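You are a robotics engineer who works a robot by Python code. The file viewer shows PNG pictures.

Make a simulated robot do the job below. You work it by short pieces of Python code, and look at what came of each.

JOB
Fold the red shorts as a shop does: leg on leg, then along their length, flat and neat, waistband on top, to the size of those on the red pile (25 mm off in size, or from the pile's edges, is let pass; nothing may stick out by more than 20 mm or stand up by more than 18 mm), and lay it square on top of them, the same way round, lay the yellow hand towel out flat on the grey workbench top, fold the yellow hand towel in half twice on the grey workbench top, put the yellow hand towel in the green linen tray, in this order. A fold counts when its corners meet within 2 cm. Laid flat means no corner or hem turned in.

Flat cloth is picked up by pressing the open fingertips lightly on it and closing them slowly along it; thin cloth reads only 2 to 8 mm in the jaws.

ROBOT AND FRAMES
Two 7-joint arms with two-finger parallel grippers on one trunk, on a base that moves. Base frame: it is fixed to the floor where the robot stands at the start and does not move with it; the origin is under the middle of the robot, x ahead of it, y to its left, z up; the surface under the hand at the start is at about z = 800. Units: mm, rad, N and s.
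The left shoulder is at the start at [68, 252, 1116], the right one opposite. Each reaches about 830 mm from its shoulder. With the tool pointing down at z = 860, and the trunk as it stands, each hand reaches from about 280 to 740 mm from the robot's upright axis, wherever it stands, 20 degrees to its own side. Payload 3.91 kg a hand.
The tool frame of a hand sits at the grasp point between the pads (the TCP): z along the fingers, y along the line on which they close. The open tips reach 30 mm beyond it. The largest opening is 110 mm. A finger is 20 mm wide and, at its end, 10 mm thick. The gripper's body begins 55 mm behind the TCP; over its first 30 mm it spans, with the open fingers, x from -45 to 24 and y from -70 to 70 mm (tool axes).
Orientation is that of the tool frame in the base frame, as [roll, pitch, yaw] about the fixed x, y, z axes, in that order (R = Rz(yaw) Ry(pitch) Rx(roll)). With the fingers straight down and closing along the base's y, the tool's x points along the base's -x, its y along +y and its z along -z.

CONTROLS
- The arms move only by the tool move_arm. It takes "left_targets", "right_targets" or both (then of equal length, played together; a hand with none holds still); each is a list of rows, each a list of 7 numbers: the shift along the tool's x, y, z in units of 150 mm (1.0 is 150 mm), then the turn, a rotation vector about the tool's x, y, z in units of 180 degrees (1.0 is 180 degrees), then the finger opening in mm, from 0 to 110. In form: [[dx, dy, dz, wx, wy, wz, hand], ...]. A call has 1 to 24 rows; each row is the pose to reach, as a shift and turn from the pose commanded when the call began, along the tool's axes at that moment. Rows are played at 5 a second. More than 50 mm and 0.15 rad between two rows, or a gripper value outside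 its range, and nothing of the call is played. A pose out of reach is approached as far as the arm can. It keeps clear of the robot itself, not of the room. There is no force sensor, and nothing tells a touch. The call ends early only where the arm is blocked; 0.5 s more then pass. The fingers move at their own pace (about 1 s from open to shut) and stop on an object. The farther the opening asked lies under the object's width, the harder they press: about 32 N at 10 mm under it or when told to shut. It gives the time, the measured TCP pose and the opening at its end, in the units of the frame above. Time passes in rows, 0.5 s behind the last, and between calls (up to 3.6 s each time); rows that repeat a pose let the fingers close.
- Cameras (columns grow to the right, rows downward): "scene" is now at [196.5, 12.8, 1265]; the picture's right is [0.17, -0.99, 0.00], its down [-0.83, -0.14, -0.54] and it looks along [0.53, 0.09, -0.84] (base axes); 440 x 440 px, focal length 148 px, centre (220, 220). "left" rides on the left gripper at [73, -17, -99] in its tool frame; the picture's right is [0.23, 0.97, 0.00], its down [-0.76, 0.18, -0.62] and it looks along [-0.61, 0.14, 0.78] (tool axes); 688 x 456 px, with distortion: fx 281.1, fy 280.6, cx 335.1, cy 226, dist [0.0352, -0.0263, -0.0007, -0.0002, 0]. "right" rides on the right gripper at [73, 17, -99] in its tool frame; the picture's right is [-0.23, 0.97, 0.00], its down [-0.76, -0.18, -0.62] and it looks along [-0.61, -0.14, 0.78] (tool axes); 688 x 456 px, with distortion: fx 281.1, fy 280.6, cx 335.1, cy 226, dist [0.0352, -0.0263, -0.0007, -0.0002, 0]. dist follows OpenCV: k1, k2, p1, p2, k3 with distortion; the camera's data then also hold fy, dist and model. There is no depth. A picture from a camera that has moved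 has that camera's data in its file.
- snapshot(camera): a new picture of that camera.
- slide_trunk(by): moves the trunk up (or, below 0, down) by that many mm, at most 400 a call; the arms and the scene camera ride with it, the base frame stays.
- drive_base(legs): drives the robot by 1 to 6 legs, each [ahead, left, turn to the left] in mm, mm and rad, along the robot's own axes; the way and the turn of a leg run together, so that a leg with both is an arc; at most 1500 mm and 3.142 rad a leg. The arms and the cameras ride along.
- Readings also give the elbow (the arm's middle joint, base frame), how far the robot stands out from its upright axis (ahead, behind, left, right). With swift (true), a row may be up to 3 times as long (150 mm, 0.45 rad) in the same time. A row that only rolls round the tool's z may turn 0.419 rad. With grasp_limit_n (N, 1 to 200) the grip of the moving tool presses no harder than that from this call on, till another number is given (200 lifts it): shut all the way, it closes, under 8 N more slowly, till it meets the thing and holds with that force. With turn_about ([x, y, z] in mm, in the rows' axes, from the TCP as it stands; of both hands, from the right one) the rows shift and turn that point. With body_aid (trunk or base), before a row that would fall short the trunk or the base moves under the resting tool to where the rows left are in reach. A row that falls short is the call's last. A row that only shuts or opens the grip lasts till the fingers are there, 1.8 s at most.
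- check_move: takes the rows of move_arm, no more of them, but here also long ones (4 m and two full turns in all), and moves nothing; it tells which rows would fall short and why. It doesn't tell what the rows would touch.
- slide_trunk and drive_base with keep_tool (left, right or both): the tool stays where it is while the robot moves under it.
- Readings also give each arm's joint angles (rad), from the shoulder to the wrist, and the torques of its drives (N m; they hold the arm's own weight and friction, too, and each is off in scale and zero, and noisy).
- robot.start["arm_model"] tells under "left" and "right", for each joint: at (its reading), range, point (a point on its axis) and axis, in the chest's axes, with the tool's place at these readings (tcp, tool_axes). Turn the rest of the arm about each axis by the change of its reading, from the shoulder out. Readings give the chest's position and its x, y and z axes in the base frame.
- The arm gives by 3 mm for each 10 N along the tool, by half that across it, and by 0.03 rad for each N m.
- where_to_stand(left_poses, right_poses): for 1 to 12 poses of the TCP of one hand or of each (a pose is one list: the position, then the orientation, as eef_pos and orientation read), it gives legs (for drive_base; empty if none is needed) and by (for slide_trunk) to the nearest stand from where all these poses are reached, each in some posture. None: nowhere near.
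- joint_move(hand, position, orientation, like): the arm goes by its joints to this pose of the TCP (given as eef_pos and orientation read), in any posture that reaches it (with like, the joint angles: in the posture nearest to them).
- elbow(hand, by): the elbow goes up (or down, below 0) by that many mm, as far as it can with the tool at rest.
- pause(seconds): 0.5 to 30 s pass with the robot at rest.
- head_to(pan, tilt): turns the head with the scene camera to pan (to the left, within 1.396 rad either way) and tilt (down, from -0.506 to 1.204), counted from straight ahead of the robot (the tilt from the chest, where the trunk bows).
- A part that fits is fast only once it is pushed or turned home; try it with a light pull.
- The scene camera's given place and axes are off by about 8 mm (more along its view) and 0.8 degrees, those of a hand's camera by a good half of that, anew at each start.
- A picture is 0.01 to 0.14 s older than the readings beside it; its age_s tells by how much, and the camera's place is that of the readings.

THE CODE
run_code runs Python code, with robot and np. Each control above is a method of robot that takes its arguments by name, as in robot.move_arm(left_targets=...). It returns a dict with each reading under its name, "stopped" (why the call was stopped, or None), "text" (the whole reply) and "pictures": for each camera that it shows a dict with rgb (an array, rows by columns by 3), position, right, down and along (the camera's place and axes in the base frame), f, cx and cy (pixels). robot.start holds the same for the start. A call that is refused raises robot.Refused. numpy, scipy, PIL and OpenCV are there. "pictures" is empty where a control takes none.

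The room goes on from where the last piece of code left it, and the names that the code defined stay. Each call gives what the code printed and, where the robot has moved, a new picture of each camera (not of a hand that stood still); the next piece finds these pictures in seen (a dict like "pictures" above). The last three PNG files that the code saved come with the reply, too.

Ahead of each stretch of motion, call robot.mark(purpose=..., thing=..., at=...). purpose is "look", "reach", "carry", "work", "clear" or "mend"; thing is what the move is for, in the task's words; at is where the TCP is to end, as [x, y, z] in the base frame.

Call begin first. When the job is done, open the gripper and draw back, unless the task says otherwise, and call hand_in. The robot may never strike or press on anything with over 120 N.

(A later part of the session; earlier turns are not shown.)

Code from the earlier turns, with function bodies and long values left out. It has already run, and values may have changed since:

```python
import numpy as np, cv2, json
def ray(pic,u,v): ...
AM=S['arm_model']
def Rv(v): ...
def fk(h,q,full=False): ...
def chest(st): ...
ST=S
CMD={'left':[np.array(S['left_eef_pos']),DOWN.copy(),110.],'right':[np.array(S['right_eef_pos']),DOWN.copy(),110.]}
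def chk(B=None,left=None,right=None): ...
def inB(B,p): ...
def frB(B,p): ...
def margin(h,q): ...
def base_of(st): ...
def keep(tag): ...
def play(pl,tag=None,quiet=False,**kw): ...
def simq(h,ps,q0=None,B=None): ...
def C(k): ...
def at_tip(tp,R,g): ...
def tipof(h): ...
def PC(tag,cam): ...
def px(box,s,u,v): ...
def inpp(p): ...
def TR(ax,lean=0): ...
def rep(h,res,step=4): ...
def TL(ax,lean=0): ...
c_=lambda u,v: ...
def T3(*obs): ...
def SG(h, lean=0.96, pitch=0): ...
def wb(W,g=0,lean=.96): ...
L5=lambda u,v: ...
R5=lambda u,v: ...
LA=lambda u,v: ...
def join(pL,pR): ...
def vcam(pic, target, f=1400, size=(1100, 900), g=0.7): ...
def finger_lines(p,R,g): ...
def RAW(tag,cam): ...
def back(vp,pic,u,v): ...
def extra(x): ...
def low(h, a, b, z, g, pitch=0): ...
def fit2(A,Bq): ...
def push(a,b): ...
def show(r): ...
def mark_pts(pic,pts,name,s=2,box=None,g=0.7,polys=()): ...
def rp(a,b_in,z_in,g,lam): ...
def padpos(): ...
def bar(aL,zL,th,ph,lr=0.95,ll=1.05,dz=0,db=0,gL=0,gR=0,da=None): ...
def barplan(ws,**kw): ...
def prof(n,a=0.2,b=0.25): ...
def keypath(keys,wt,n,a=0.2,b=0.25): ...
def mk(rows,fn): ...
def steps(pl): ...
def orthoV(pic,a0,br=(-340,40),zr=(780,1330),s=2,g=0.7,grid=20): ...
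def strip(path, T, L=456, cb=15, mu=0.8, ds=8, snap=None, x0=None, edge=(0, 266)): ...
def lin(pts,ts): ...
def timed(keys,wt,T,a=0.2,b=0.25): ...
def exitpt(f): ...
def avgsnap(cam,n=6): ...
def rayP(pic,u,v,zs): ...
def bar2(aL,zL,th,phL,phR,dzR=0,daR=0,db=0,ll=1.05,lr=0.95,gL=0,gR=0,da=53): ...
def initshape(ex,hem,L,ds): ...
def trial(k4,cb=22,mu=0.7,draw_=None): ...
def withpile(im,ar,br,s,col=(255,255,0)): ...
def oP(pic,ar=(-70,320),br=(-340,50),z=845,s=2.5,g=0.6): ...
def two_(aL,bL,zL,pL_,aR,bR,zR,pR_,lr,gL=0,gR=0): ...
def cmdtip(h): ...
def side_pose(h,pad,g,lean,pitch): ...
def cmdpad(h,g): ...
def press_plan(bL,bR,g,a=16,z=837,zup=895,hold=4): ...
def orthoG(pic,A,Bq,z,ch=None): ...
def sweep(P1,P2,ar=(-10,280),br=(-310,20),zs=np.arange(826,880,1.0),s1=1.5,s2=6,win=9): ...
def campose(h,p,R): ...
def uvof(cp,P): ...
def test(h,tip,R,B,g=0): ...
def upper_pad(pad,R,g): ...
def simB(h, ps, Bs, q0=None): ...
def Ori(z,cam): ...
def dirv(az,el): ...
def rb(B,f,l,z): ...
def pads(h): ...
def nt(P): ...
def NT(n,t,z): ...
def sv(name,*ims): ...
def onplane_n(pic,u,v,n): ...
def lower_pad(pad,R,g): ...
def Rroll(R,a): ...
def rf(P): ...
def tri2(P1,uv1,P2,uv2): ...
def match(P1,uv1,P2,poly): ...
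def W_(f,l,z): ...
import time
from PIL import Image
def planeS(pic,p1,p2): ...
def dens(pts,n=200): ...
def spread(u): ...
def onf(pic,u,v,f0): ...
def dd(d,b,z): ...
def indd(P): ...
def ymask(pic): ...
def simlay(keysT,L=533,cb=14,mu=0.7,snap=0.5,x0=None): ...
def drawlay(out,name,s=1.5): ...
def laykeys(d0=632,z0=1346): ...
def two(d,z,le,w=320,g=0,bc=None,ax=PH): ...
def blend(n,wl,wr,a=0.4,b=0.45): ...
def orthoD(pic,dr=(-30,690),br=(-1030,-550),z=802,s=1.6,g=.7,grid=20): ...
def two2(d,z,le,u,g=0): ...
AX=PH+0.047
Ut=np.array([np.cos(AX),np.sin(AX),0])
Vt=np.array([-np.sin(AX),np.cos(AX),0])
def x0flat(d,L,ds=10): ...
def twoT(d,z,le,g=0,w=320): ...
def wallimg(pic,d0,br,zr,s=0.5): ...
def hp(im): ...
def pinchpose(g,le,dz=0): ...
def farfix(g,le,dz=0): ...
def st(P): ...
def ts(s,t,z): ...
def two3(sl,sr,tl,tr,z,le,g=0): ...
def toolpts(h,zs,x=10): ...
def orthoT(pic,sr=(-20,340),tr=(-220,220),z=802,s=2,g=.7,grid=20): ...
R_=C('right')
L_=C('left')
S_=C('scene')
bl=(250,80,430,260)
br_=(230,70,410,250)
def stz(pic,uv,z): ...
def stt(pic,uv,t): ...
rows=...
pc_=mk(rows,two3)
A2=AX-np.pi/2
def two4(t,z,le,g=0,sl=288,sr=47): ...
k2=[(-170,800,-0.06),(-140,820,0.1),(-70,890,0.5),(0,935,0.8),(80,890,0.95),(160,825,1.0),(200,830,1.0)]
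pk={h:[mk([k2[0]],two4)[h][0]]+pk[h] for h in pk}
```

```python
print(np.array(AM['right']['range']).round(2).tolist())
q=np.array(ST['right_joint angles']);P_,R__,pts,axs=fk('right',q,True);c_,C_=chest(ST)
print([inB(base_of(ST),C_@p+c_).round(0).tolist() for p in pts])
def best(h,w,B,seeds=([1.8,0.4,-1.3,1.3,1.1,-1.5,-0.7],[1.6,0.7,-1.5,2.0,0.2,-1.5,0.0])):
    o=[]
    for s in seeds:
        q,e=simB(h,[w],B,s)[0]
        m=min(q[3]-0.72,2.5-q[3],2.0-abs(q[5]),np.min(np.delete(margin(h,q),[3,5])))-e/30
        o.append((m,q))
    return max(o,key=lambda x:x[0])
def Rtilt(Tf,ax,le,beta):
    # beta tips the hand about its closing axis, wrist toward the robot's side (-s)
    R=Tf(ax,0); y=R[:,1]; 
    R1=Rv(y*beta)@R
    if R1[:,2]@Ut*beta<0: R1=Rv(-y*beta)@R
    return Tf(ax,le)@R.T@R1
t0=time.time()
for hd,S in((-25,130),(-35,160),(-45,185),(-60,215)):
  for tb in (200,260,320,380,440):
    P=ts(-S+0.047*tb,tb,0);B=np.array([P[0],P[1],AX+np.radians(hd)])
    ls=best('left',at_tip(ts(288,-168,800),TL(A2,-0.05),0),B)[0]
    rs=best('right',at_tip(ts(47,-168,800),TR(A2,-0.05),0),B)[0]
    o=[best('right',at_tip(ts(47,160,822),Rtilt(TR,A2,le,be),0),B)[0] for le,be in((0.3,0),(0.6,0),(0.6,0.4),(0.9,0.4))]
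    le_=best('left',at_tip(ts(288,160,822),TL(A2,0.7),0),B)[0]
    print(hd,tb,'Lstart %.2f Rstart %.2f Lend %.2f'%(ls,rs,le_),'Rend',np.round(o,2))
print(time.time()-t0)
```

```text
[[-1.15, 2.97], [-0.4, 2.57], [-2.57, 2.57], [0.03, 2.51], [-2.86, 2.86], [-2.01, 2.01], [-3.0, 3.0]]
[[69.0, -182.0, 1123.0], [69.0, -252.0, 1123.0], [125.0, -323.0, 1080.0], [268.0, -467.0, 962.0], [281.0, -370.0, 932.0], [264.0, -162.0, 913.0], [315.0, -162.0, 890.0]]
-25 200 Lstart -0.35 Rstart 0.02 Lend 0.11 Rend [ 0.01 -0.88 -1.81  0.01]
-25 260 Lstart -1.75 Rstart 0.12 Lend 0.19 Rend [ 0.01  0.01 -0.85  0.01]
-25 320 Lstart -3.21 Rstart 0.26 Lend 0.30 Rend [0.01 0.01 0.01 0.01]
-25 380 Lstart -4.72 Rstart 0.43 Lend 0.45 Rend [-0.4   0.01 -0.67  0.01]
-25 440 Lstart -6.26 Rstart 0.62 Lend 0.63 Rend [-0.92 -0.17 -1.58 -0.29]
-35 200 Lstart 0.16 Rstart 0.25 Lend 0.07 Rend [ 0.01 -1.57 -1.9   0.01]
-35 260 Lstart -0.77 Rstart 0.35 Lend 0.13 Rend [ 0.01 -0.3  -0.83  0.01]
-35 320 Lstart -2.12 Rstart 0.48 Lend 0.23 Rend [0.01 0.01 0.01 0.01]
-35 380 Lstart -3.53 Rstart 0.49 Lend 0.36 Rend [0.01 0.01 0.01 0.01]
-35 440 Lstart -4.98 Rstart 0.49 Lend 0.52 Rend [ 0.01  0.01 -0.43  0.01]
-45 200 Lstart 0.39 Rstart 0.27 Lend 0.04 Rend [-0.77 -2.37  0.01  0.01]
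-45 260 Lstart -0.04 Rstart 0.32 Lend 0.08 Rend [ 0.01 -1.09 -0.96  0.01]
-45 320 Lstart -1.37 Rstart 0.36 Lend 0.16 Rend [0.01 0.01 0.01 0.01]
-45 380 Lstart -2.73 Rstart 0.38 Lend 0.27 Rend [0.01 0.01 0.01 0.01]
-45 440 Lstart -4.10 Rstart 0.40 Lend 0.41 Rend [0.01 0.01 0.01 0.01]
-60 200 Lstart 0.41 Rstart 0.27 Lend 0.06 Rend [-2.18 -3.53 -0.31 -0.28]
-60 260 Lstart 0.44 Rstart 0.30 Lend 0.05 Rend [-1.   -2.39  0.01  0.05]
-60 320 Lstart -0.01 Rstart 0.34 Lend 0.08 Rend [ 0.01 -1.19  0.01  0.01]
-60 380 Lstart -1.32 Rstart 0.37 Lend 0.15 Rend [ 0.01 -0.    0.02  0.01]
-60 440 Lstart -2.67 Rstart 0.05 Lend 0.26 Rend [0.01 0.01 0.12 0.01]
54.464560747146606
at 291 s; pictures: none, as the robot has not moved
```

```python
def stand(hd,S,tb):
    P=ts(-S+0.047*tb,tb,0);return np.array([P[0],P[1],AX+np.radians(hd)])
def elb(h,q,B):
    c_,C_=chest(ST);pts=fk(h,q,True)[2];return frB(B,inB(base_of(ST),C_@pts[3]+c_))
def two4(t,z,le,g=0,sl=288,sr=47): return at_tip(ts(sl,t,z),TL(A2,le),g),at_tip(ts(sr,t,z),TR(A2,le),g)
k2a=[(-167,800,-0.08),(-150,802,-0.15),(-135,825,0.05),(-85,875,0.3),(-45,915,0.45)]
k2b=[(-45,915,0.45),(0,940,0.55),(80,895,0.65),(160,822,0.75),(195,828,0.75)]
for hd,S1,t1,S2,t2 in((-55,205,260,215,470),(-45,185,230,200,450),(-60,215,280,215,500)):
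    Ba,Bb=stand(hd,S1,t1),stand(hd,S2,t2)
    pa=mk(k2a,two4);pb=mk(k2b,two4)
    print('--',hd,Ba.round(2),Bb.round(2))
    for h in pa:
        ra=simB(h,[pa[h][0]]*2+pa[h],Ba,[1.8,0.4,-1.3,1.3,1.1,-1.5,-0.7])[1:];q=rep(h,ra)
        rm=simB(h,[pa[h][-1]]*5,np.linspace(Ba,Bb,5),q);q=rep(h,rm)
        rb_=simB(h,pb[h],Bb,q);q=rep(h,rb_);print('   q4 start %.2f'%ra[0][0][3],'elbow',indd(elb(h,ra[0][0],Ba)),indd(elb(h,q,Bb)))
    print(chk(Ba,**{h:[(p+[0,0,100],R,g) for p,R,g in pa[h][:1]]+pa[h] for h in pa})['text'])
    print(chk(Bb,**pb)['text'])
```

```text
-- -55 [ 79.51 -99.15  -0.82] [ 50.18 108.79  -0.82]
left maxerr 0.0 minmargin [1.19 0.67 1.21 0.44 1.57 0.32 1.52] maxstep 0.46 end [ 1.65  0.99 -1.1   2.07  1.25 -1.37 -1.17]
left maxerr 0.0 minmargin [1.14 0.77 1.38 0.44 1.61 0.62 1.6 ] maxstep 0.27 end [ 1.83  0.37 -1.19  1.22  1.19 -1.33 -1.4 ]
left maxerr 0.0 minmargin [1.14 0.77 1.38 0.31 1.68 0.68 1.6 ] maxstep 0.36 end [ 1.28  1.21 -1.15  2.2   0.85 -0.78 -1.08]
   q4 start 0.99 elbow [ 279.1 -669.7 1037.5] [ 332.8 -148.9 1031.8]
right maxerr 0.0 minmargin [0.97 0.39 1.01 0.55 1.6  0.02 2.05] maxstep 0.29 end [ 2.   -0.01 -1.55  1.96  1.26 -1.99  0.95]
right maxerr 0.0 minmargin [0.92 0.39 0.98 0.55 1.6  0.02 2.05] maxstep 0.14 end [ 2.05  0.35 -1.59  1.73  1.14 -1.73  0.38]
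right maxerr 0.0 minmargin [0.88 0.13 0.64 0.58 1.72 0.02 1.82] maxstep 0.28 end [ 1.96 -0.27 -1.92  1.84  1.11 -1.99  1.18]
   q4 start 1.62 elbow [ -245.7 -1046.3   986.1] [ -90.  -728.5 1080.7]
every row is in reach
every row is in reach
-- -45 [ 102.09 -126.27   -0.65] [66.89 90.94 -0.65]
left maxerr 0.0 minmargin [1.18 0.46 1.18 0.48 1.6  0.32 1.48] maxstep 0.47 end [ 1.66  0.77 -1.12  2.03  1.22 -1.43 -1.19]
left maxerr 0.0 minmargin [1.12 0.52 1.36 0.48 1.64 0.58 1.53] maxstep 0.31 end [ 1.85  0.12 -1.2   1.07  1.18 -1.32 -1.47]
left maxerr 0.0 minmargin [1.12 0.52 1.36 0.38 1.68 0.69 1.53] maxstep 0.39 end [ 1.32  0.98 -1.14  2.14  0.88 -0.89 -1.21]
   q4 start 0.91 elbow [ 267.2 -670.7 1038.4] [ 316.5 -143.   991.5]
right maxerr 0.0 minmargin [0.92 0.5  0.97 0.35 1.45 0.02 1.75] maxstep 0.35 end [ 2.05  0.1  -1.59  2.16  1.41 -1.99  1.25]
right maxerr 0.0 minmargin [0.86 0.5  0.91 0.34 1.45 0.02 1.75] maxstep 0.17 end [ 2.11  0.61 -1.66  2.01  1.21 -1.76  0.58]
right maxerr 0.0 minmargin [0.82 0.2  0.59 0.37 1.6  0.02 1.56] maxstep 0.33 end [ 2.01 -0.2  -1.97  1.99  1.27 -1.99  1.44]
   q4 start 1.94 elbow [ -225.2 -1111.7   984.4] [ -20.  -745.4 1094.1]
every row is in reach
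every row is in reach
-- -60 [ 67.76 -80.61  -0.91] [ 47.41 138.7   -0.91]
left maxerr 0.0 minmargin [1.19 0.77 1.22 0.44 1.57 0.32 1.51] maxstep 0.45 end [ 1.64  1.09 -1.1   2.07  1.27 -1.33 -1.16]
left maxerr 0.0 minmargin [1.13 0.83 1.38 0.44 1.59 0.64 1.61] maxstep 0.28 end [ 1.84  0.43 -1.19  1.19  1.19 -1.32 -1.39]
left maxerr 0.0 minmargin [1.13 0.83 1.38 0.31 1.67 0.69 1.61] maxstep 0.37 end [ 1.28  1.26 -1.16  2.2   0.81 -0.76 -0.99]
   q4 start 1.00 elbow [ 278.8 -669.8 1038.4] [ 347.7 -154.1 1042.8]
right maxerr 0.0 minmargin [1.01 0.33 1.05 0.67 1.6  0.02 2.22] maxstep 0.27 end [ 1.95 -0.07 -1.52  1.84  1.17 -1.99  0.78]
right maxerr 0.0 minmargin [0.96 0.33 1.03 0.67 1.69 0.02 2.22] maxstep 0.15 end [ 2.01  0.25 -1.54  1.56  1.08 -1.7   0.22]
right maxerr 0.0 minmargin [0.92 0.15 0.68 0.68 1.78 0.02 1.98] maxstep 0.27 end [ 1.91 -0.25 -1.89  1.8   0.99 -1.99  1.02]
   q4 start 1.42 elbow [ -251.6 -1007.    995.9] [-129.1 -711.8 1067.4]
every row is in reach
every row is in reach
at 291 s; pictures: scene
```

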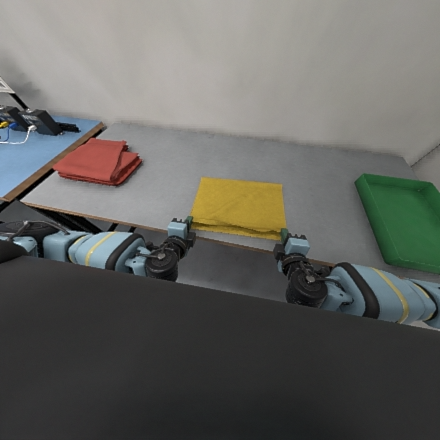

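```python
rows=[(57,63,164.5,-160,822,1.15,0),(51,59,165.5,-159,820,1.15,0),(48,57,166,-158.5,819,1.15,0),(47,56,166,-158.5,821.5,1.15,7),(45,54,166,-158.5,824.5,1.15,13),(39,47,166,-158.5,825,1.15,14),(30,37,166,-158.5,825,1.15,14),(22,28,167,-160,826,1.14,14),(18,22,170,-163,829,1.12,15),(17,20,174,-167,833,1.1,16)]
pc_=mk(rows,two3);steps(pc_)
for h in pc_: rep(h,simq(h,pc_[h]))
robot.mark(purpose='work',thing='yellow hand towel',at=[float(x) for x in pc_['left'][2][0]])
r=play({h:pc_[h][:3] for h in pc_},quiet=True)
print(st(tipof('left')),st(tipof('right')))
for c in ['right','left','scene']:
    seen[c]=avgsnap(c,3)
R_=C('right');L_=C('left');S_=C('scene')
sv('a.png',mark_pts(L_,[],None,s=4.5,box=bl,g=0.7),mark_pts(R_,[],None,s=4.5,box=br_,g=0.7))
Image.fromarray(orthoT(S_,(-10,360),z=804,s=2.6)).save('b.png')
```

```text
left rows 10 max step 9.0 mm 0.020 rad
right rows 10 max step 10.0 mm 0.020 rad
left maxerr 6.2 minmargin [1.65 1.18 0.84 0.02 2.34 0.32 2.69] maxstep 0.52 end [ 0.73  0.77 -1.13  2.49 -0.53 -1.5  -0.32]
right maxerr 2.0 minmargin [1.57 1.17 0.78 0.02 2.41 0.28 2.88] maxstep 0.32 end [ 1.06  0.81 -1.46  2.49 -0.45 -1.64 -0.12]
[ 48.3 166.3 817.3] [  55.6 -161.2  820. ]
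at 292 s; pictures: scene, right, left, a.png, b.png
```

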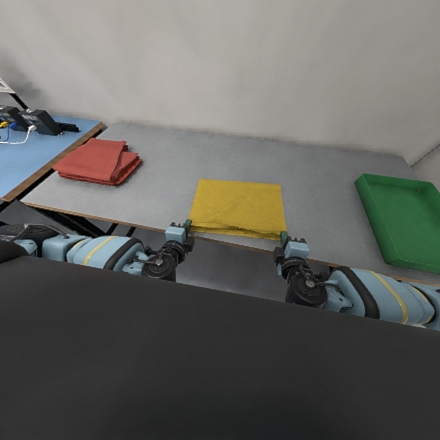

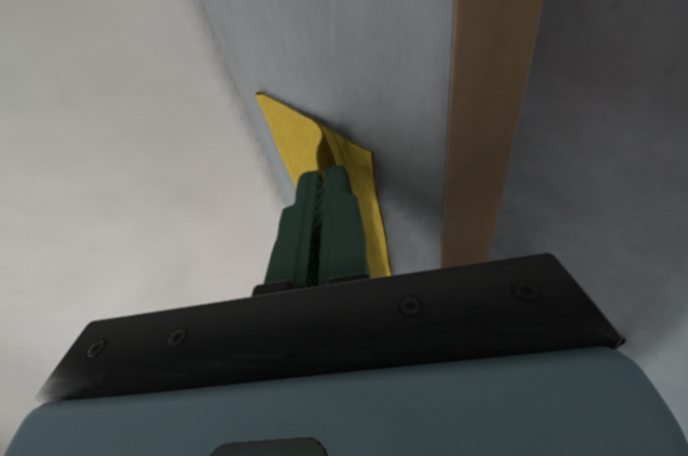

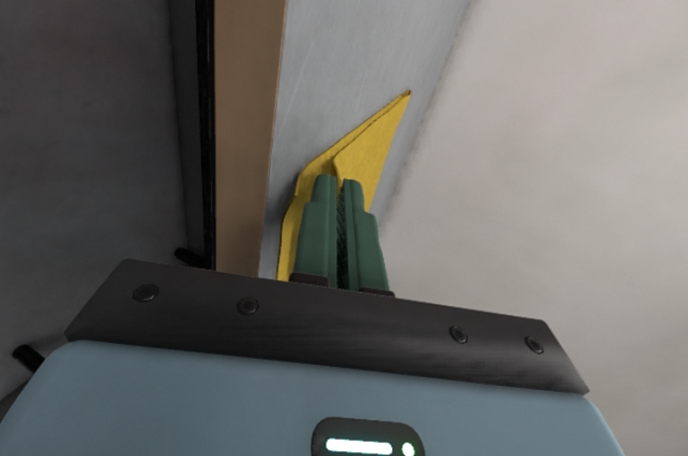

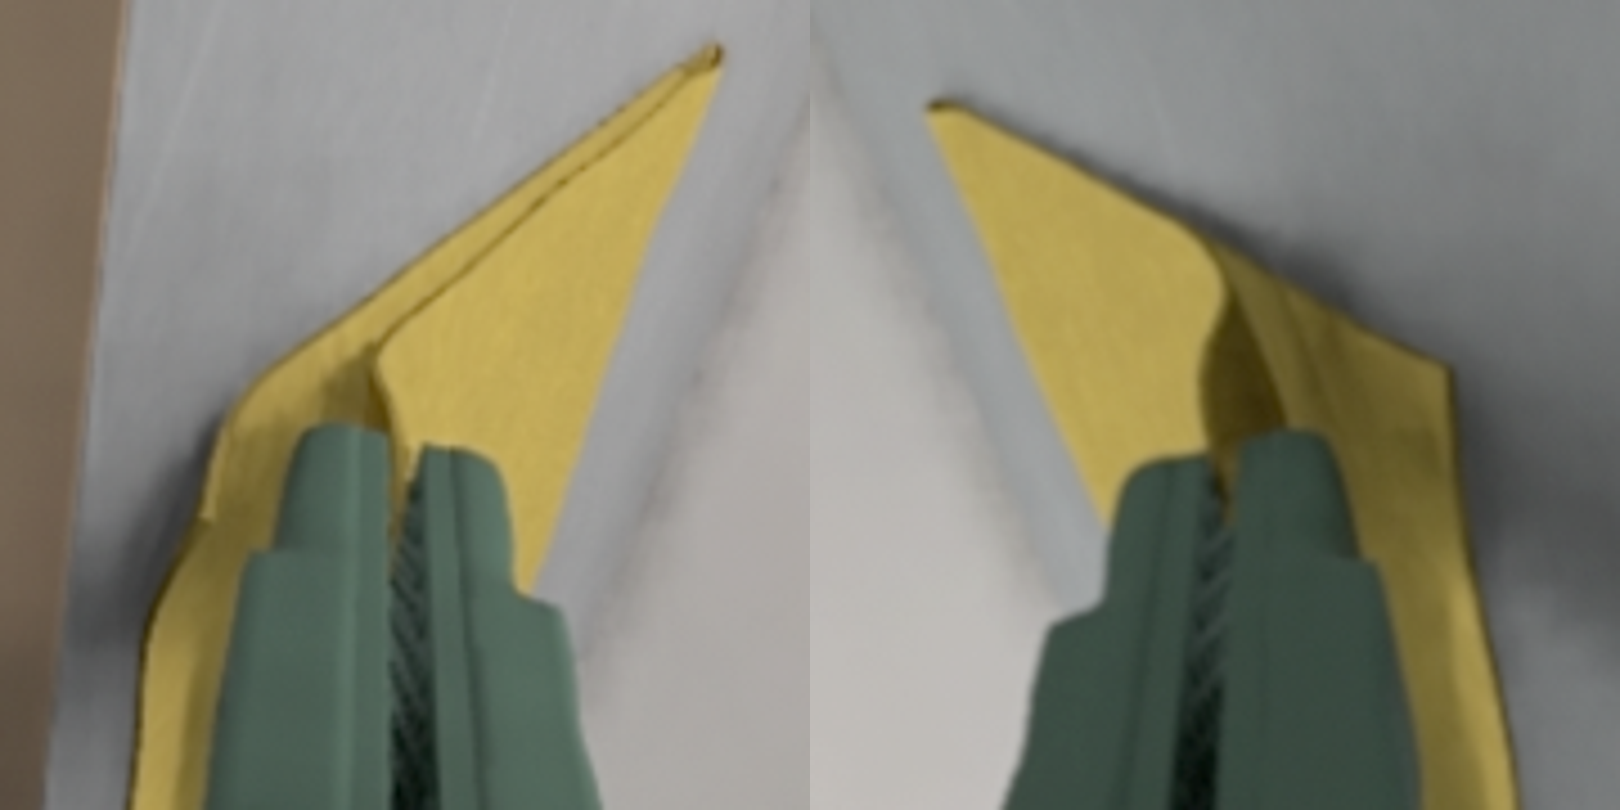

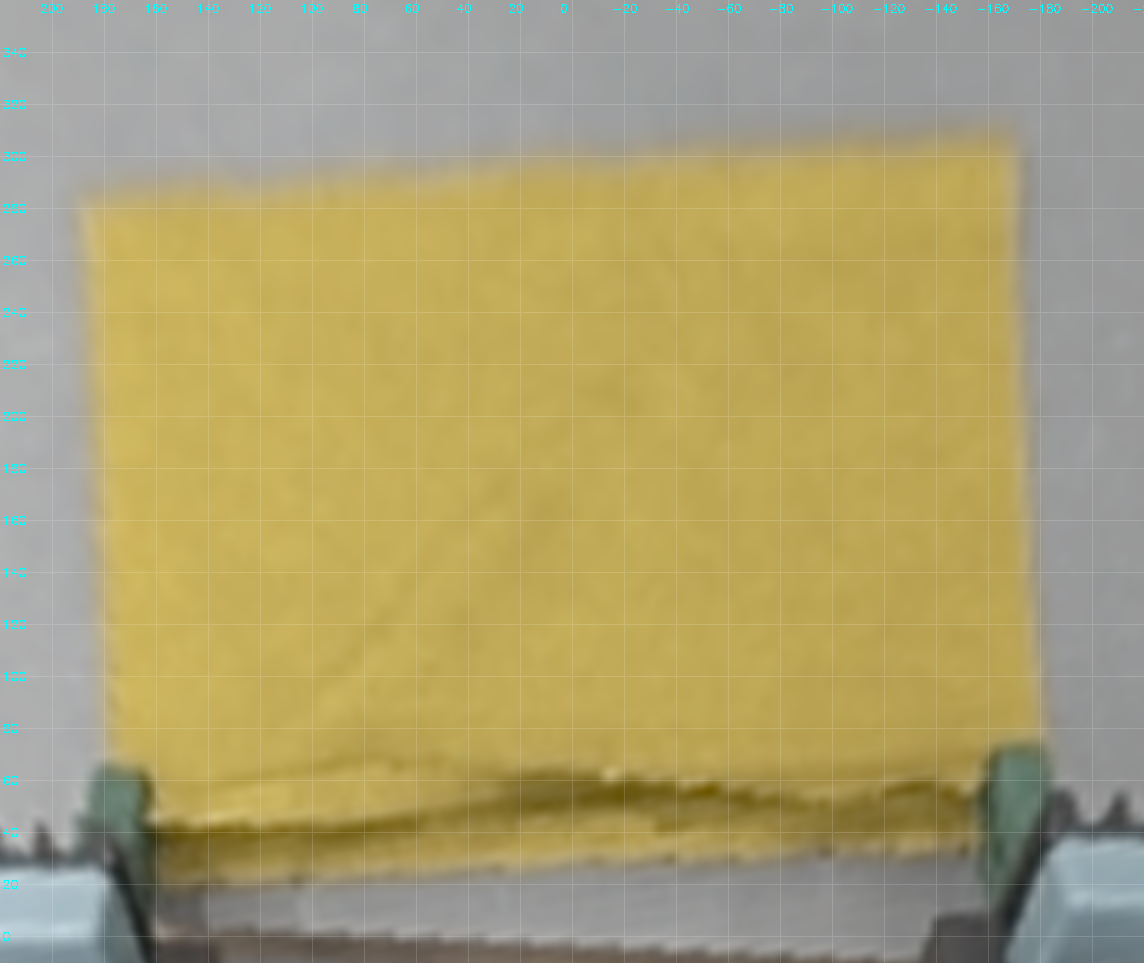

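```python
for c in ['right','left','scene']:
    seen[c]=avgsnap(c,10)
keep('f1end2')
R_=C('right');L_=C('left');S_=C('scene')
sv('a.png',mark_pts(L_,[],None,s=14,box=(310,155,365,215),g=0.7),mark_pts(L_,[],None,s=14,box=(365,80,420,140),g=0.7))
mark_pts(S_,[],'b.png',s=13,box=(180,170,295,245),g=0.9)
sv('c.png',mark_pts(PC('f1mid2','left'),[],None,s=14,box=(310,155,365,215),g=0.5),mark_pts(PC('hang3','left'),[],None,s=14,box=(310,155,365,215),g=0.5))
```

```text
at 292 s; pictures: a.png, b.png, c.png
```

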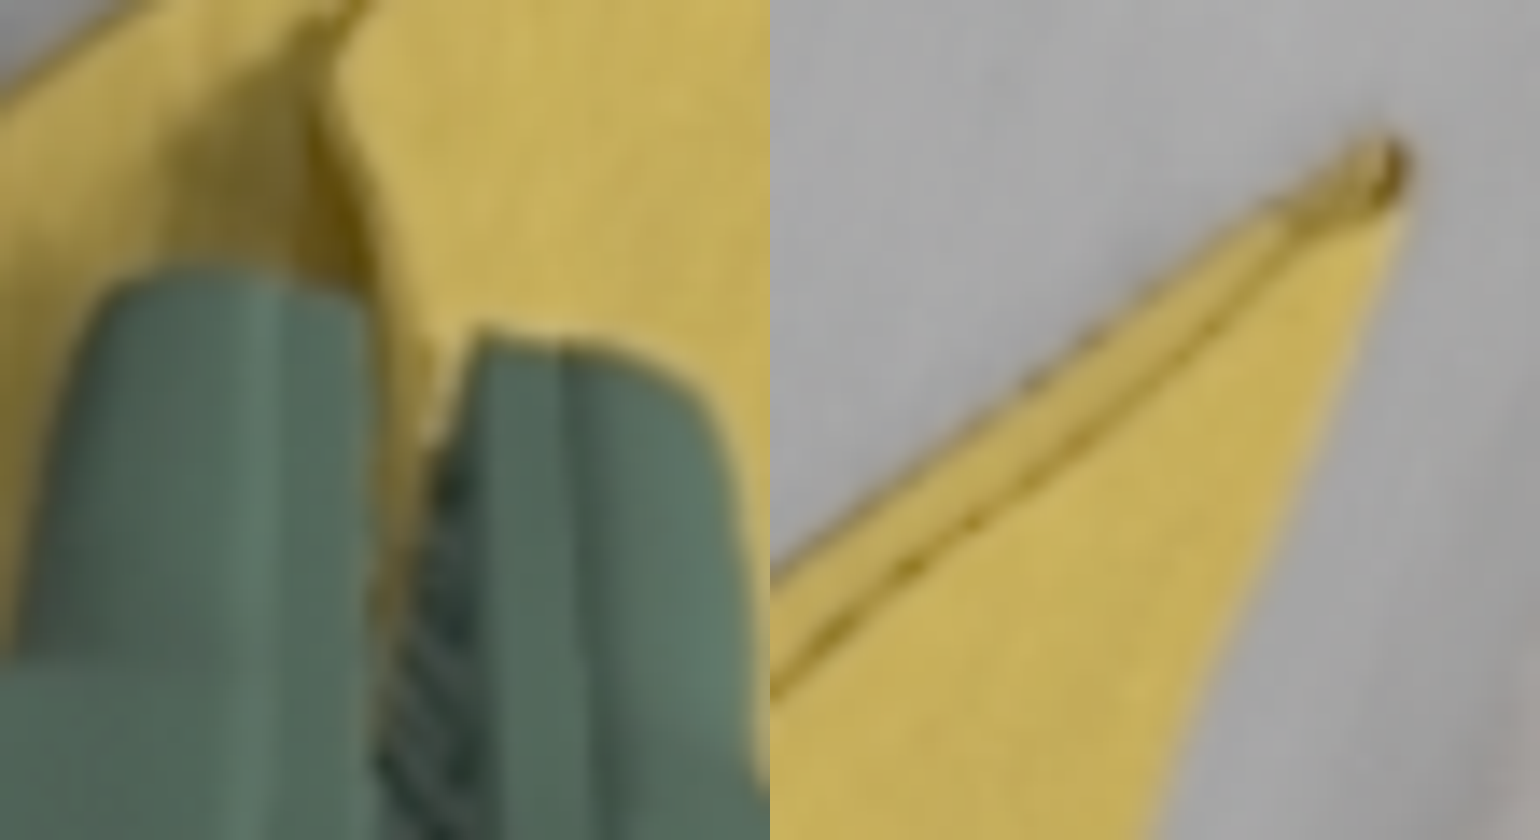

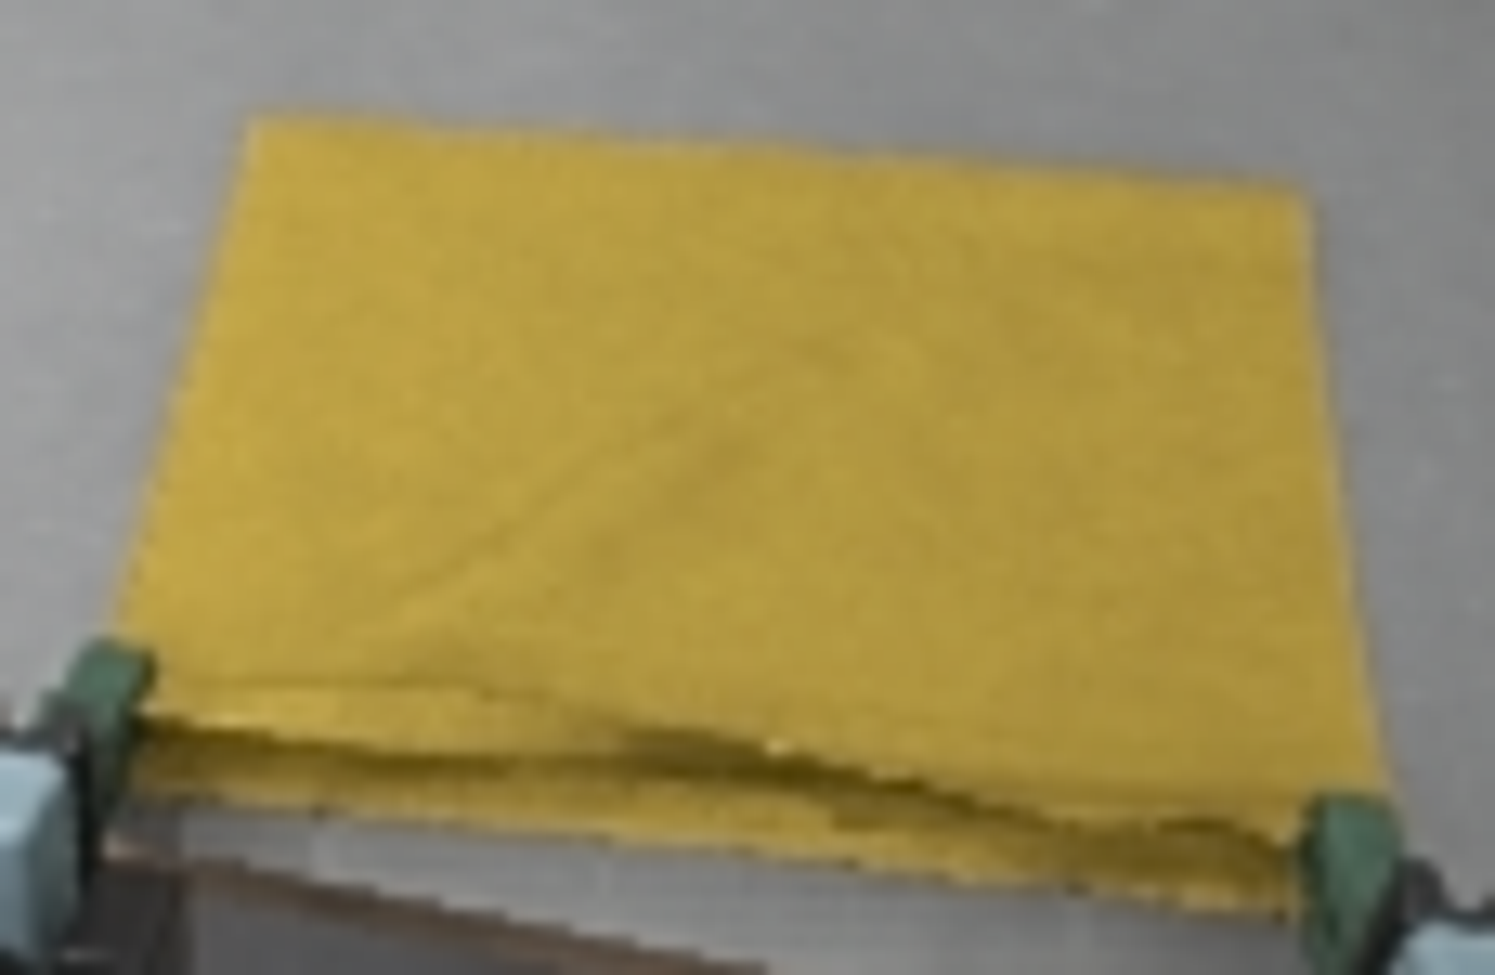

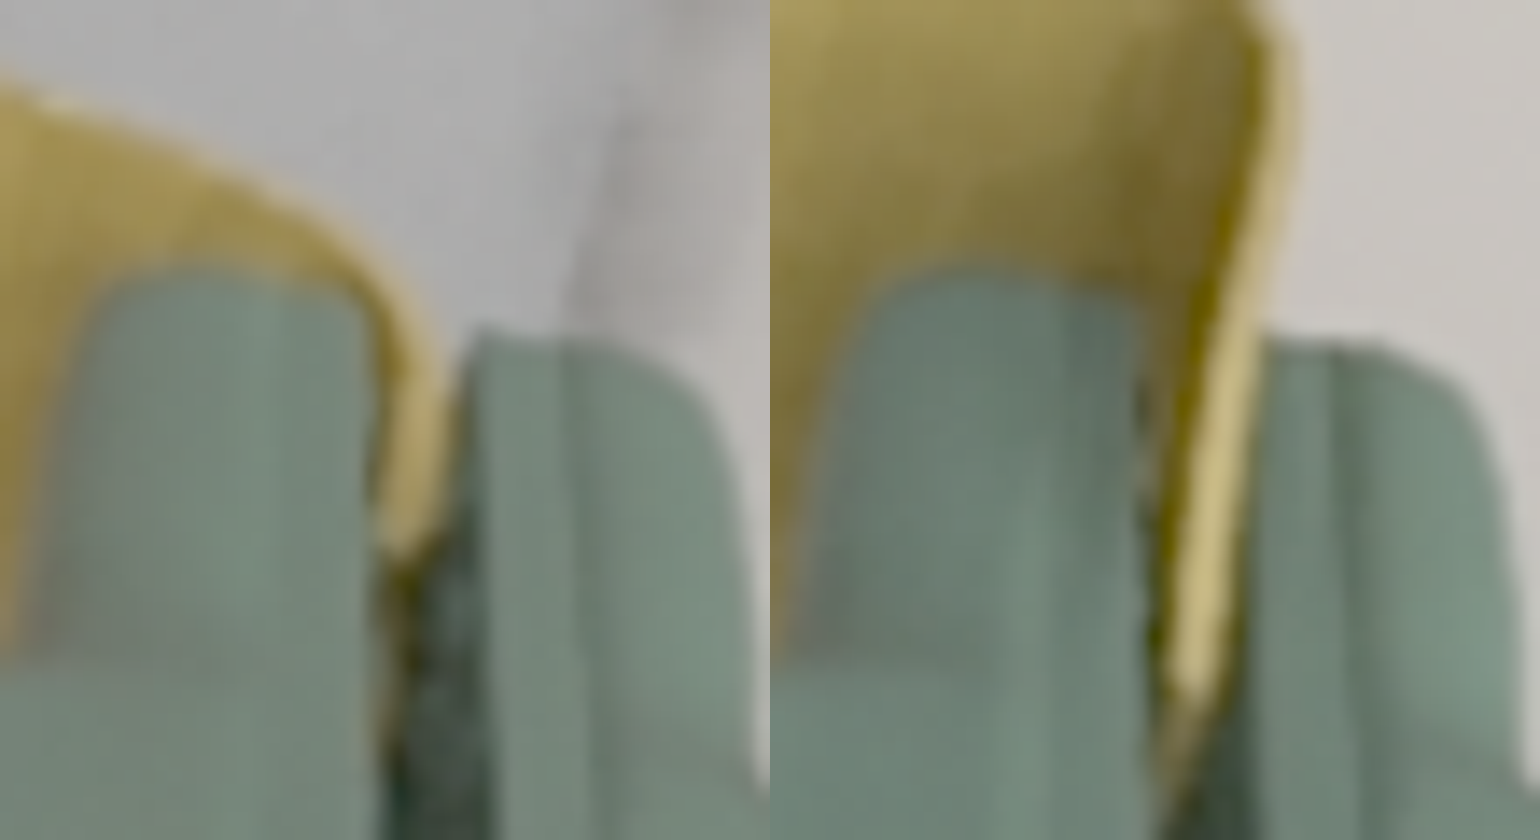

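```python
def openlow(h,g,ds=0,dz=0,base=None):
    p,R,g0=base or CMD[h]; y=R[:,1]*np.sign(R[:,1][2]); return (p+y*(g-max(g0,2.4))/2+Ut*ds+[0,0,dz],R,g)
po={'left':[openlow('left',g,0,dz) for g,dz in((9,0.5),(17,1),(25,1))],'right':[openlow('right',g) for g in(7,12,16)]}
robot.mark(purpose='clear',thing='yellow hand towel',at=[float(x) for x in ts(18,170,840)])
r=play(po)
for c in ['right','left','scene']:
    seen[c]=avgsnap(c,5)
R_=C('right');L_=C('left');S_=C('scene')
sv('a.png',mark_pts(L_,[],None,s=7,box=(275,125,395,245),g=0.7),mark_pts(R_,[],None,s=7,box=(270,115,390,235),g=0.7))
mark_pts(S_,[],'b.png',s=13,box=(180,170,295,245),g=0.9)
```

```text
t 293.2 stopped None
left pos [ 308.6 -162.3  841.8] err [ 0.1 -0.4 -0.8] gap 24.5 q [1.31, 0.8, -1.67, 2.4, -0.39, -1.64, 0.04]
right pos [ 361.2 -484.8  837.5] err [ 0.5 -2.5  0. ] gap 16.1 q [1.39, 0.79, -1.74, 2.38, -0.37, -1.62, 0.11]
at 293 s; pictures: scene, right, left, a.png, b.png
```

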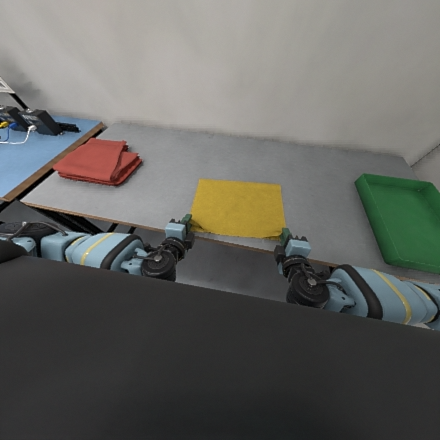

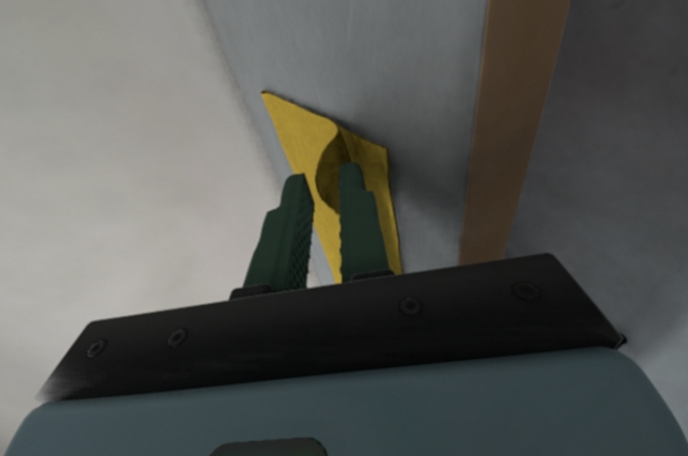

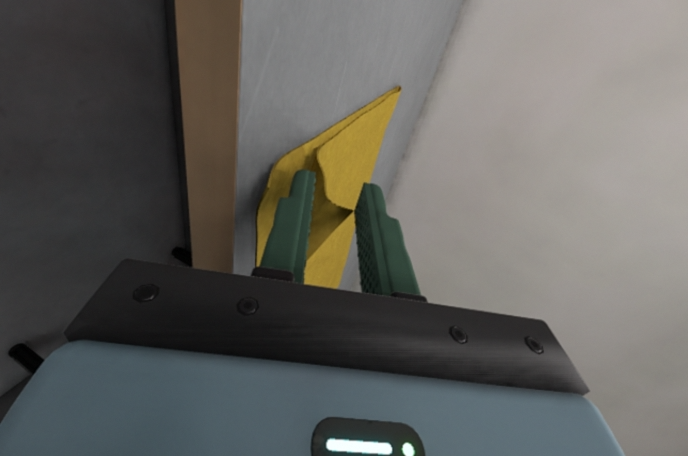

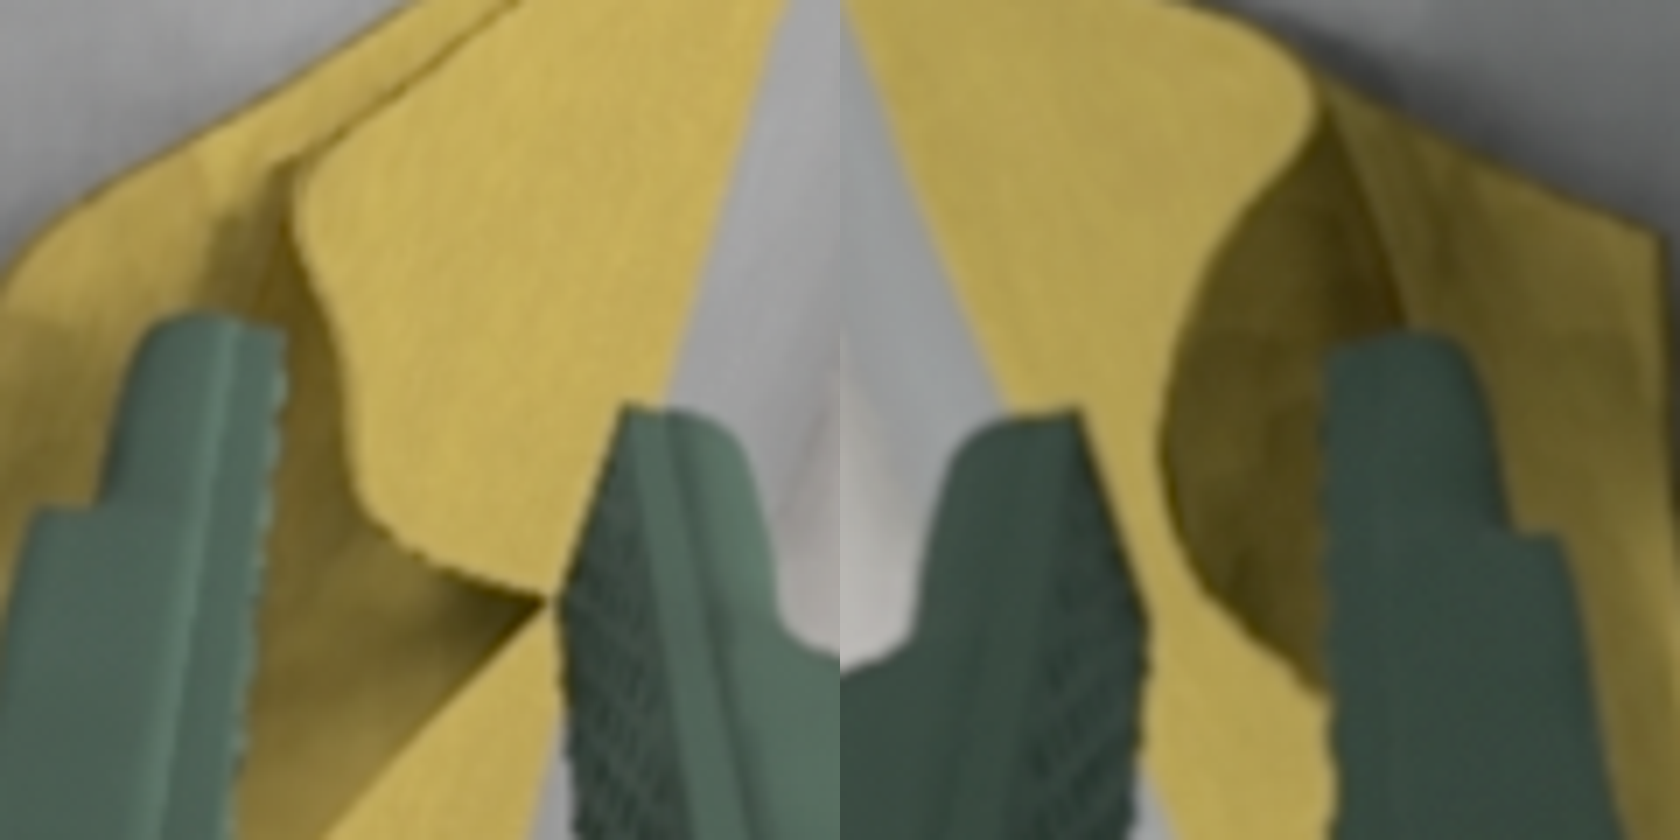

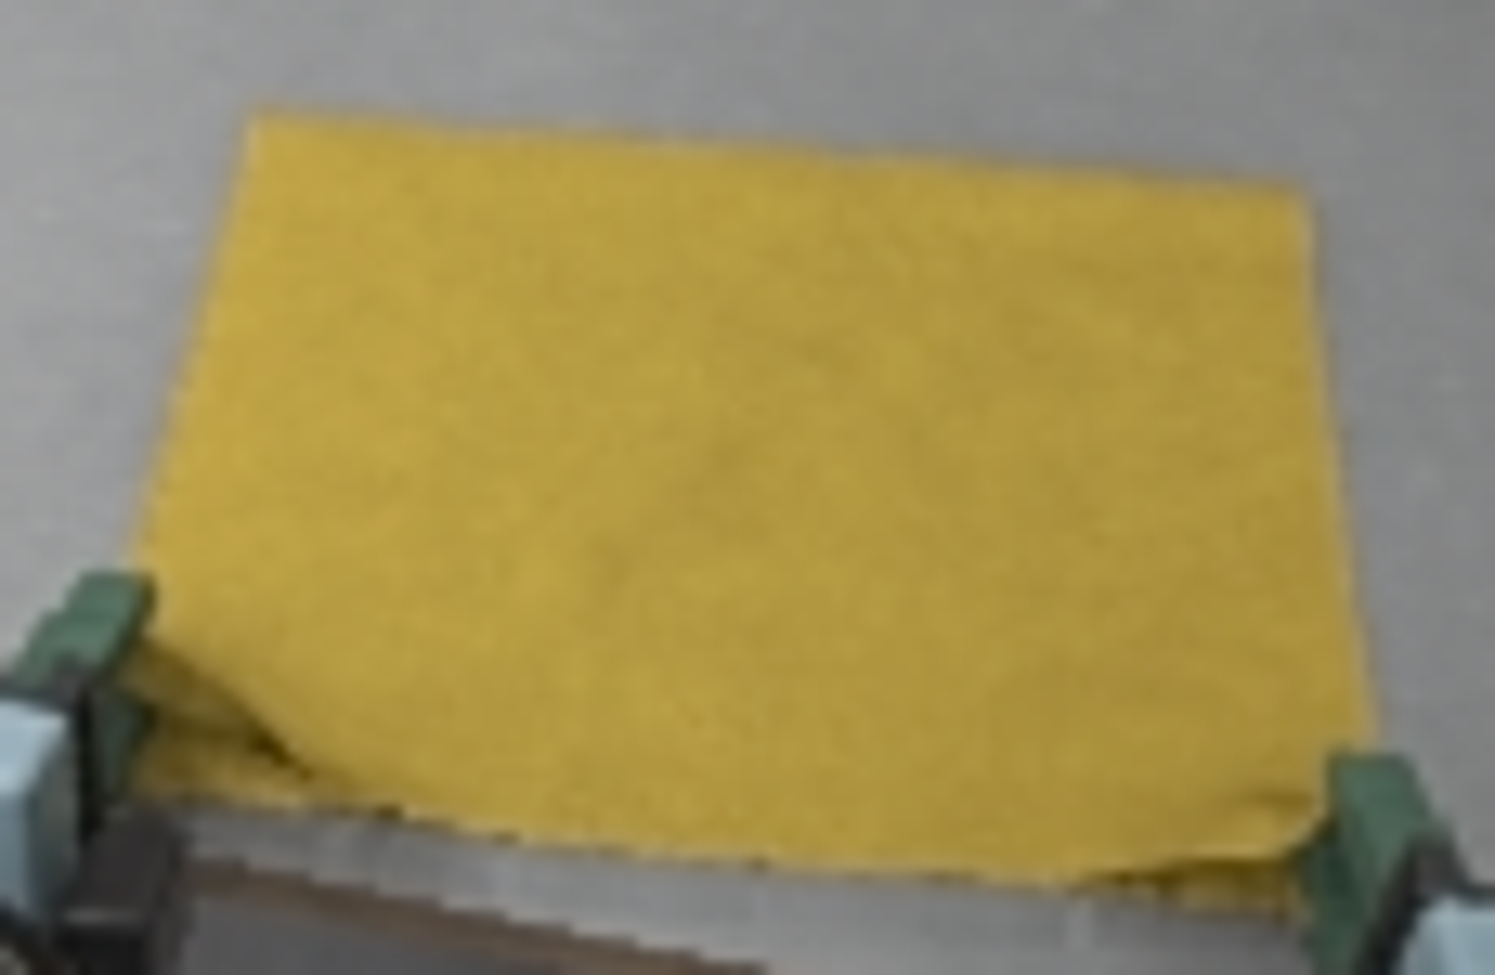

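```python
def offs(h,rows):
    p,R,g=CMD[h];sg=1 if h=='left' else -1
    return [(p+Ut*a+Vt*b*sg+[0,0,c],R,g) for a,b,c in rows]
pw={'left':offs('left',[(-5,0,0),(-14,3,0),(-22,10,0),(-26,20,1),(-26,30,4),(-24,36,10)]),'right':offs('right',[(-5,0,0),(-15,2,0),(-26,8,0),(-32,18,1),(-33,28,4),(-31,34,10)])}
for h in pw: rep(h,simq(h,pw[h]))
r=play(pw)
for c in ['right','left','scene']:
    seen[c]=avgsnap(c,6)
keep('f1done')
R_=C('right');L_=C('left');S_=C('scene')
sv('a.png',mark_pts(L_,[],None,s=4.5,box=(230,90,410,290),g=0.7),mark_pts(R_,[],None,s=4.5,box=(250,80,430,280),g=0.7))
Image.fromarray(orthoT(S_,(-10,340),(-240,240),z=804,s=2.6)).save('b.png')
```

```text
left maxerr 6.9 minmargin [1.66 1.2  0.85 0.02 2.32 0.36 2.62] maxstep 0.46 end [ 0.53  0.8  -0.88  2.49 -0.54 -1.33 -0.39]
right maxerr 1.2 minmargin [1.58 1.18 0.77 0.02 2.38 0.33 2.88] maxstep 0.24 end [ 1.15  0.92 -1.56  2.49 -0.48 -1.57 -0.01]
t 294.9 stopped None
left pos [ 280.5 -128.7  850.9] err [ 0.8  0.9 -1.7] gap 24.5 q [1.31, 0.95, -1.71, 2.51, -0.44, -1.61, 0.07]
right pos [ 333.4 -521.   847.9] err [-1.3 -0.7  0.4] gap 16.1 q [1.38, 0.92, -1.79, 2.5, -0.44, -1.62, 0.12]
at 295 s; pictures: scene, right, left, a.png, b.png
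```

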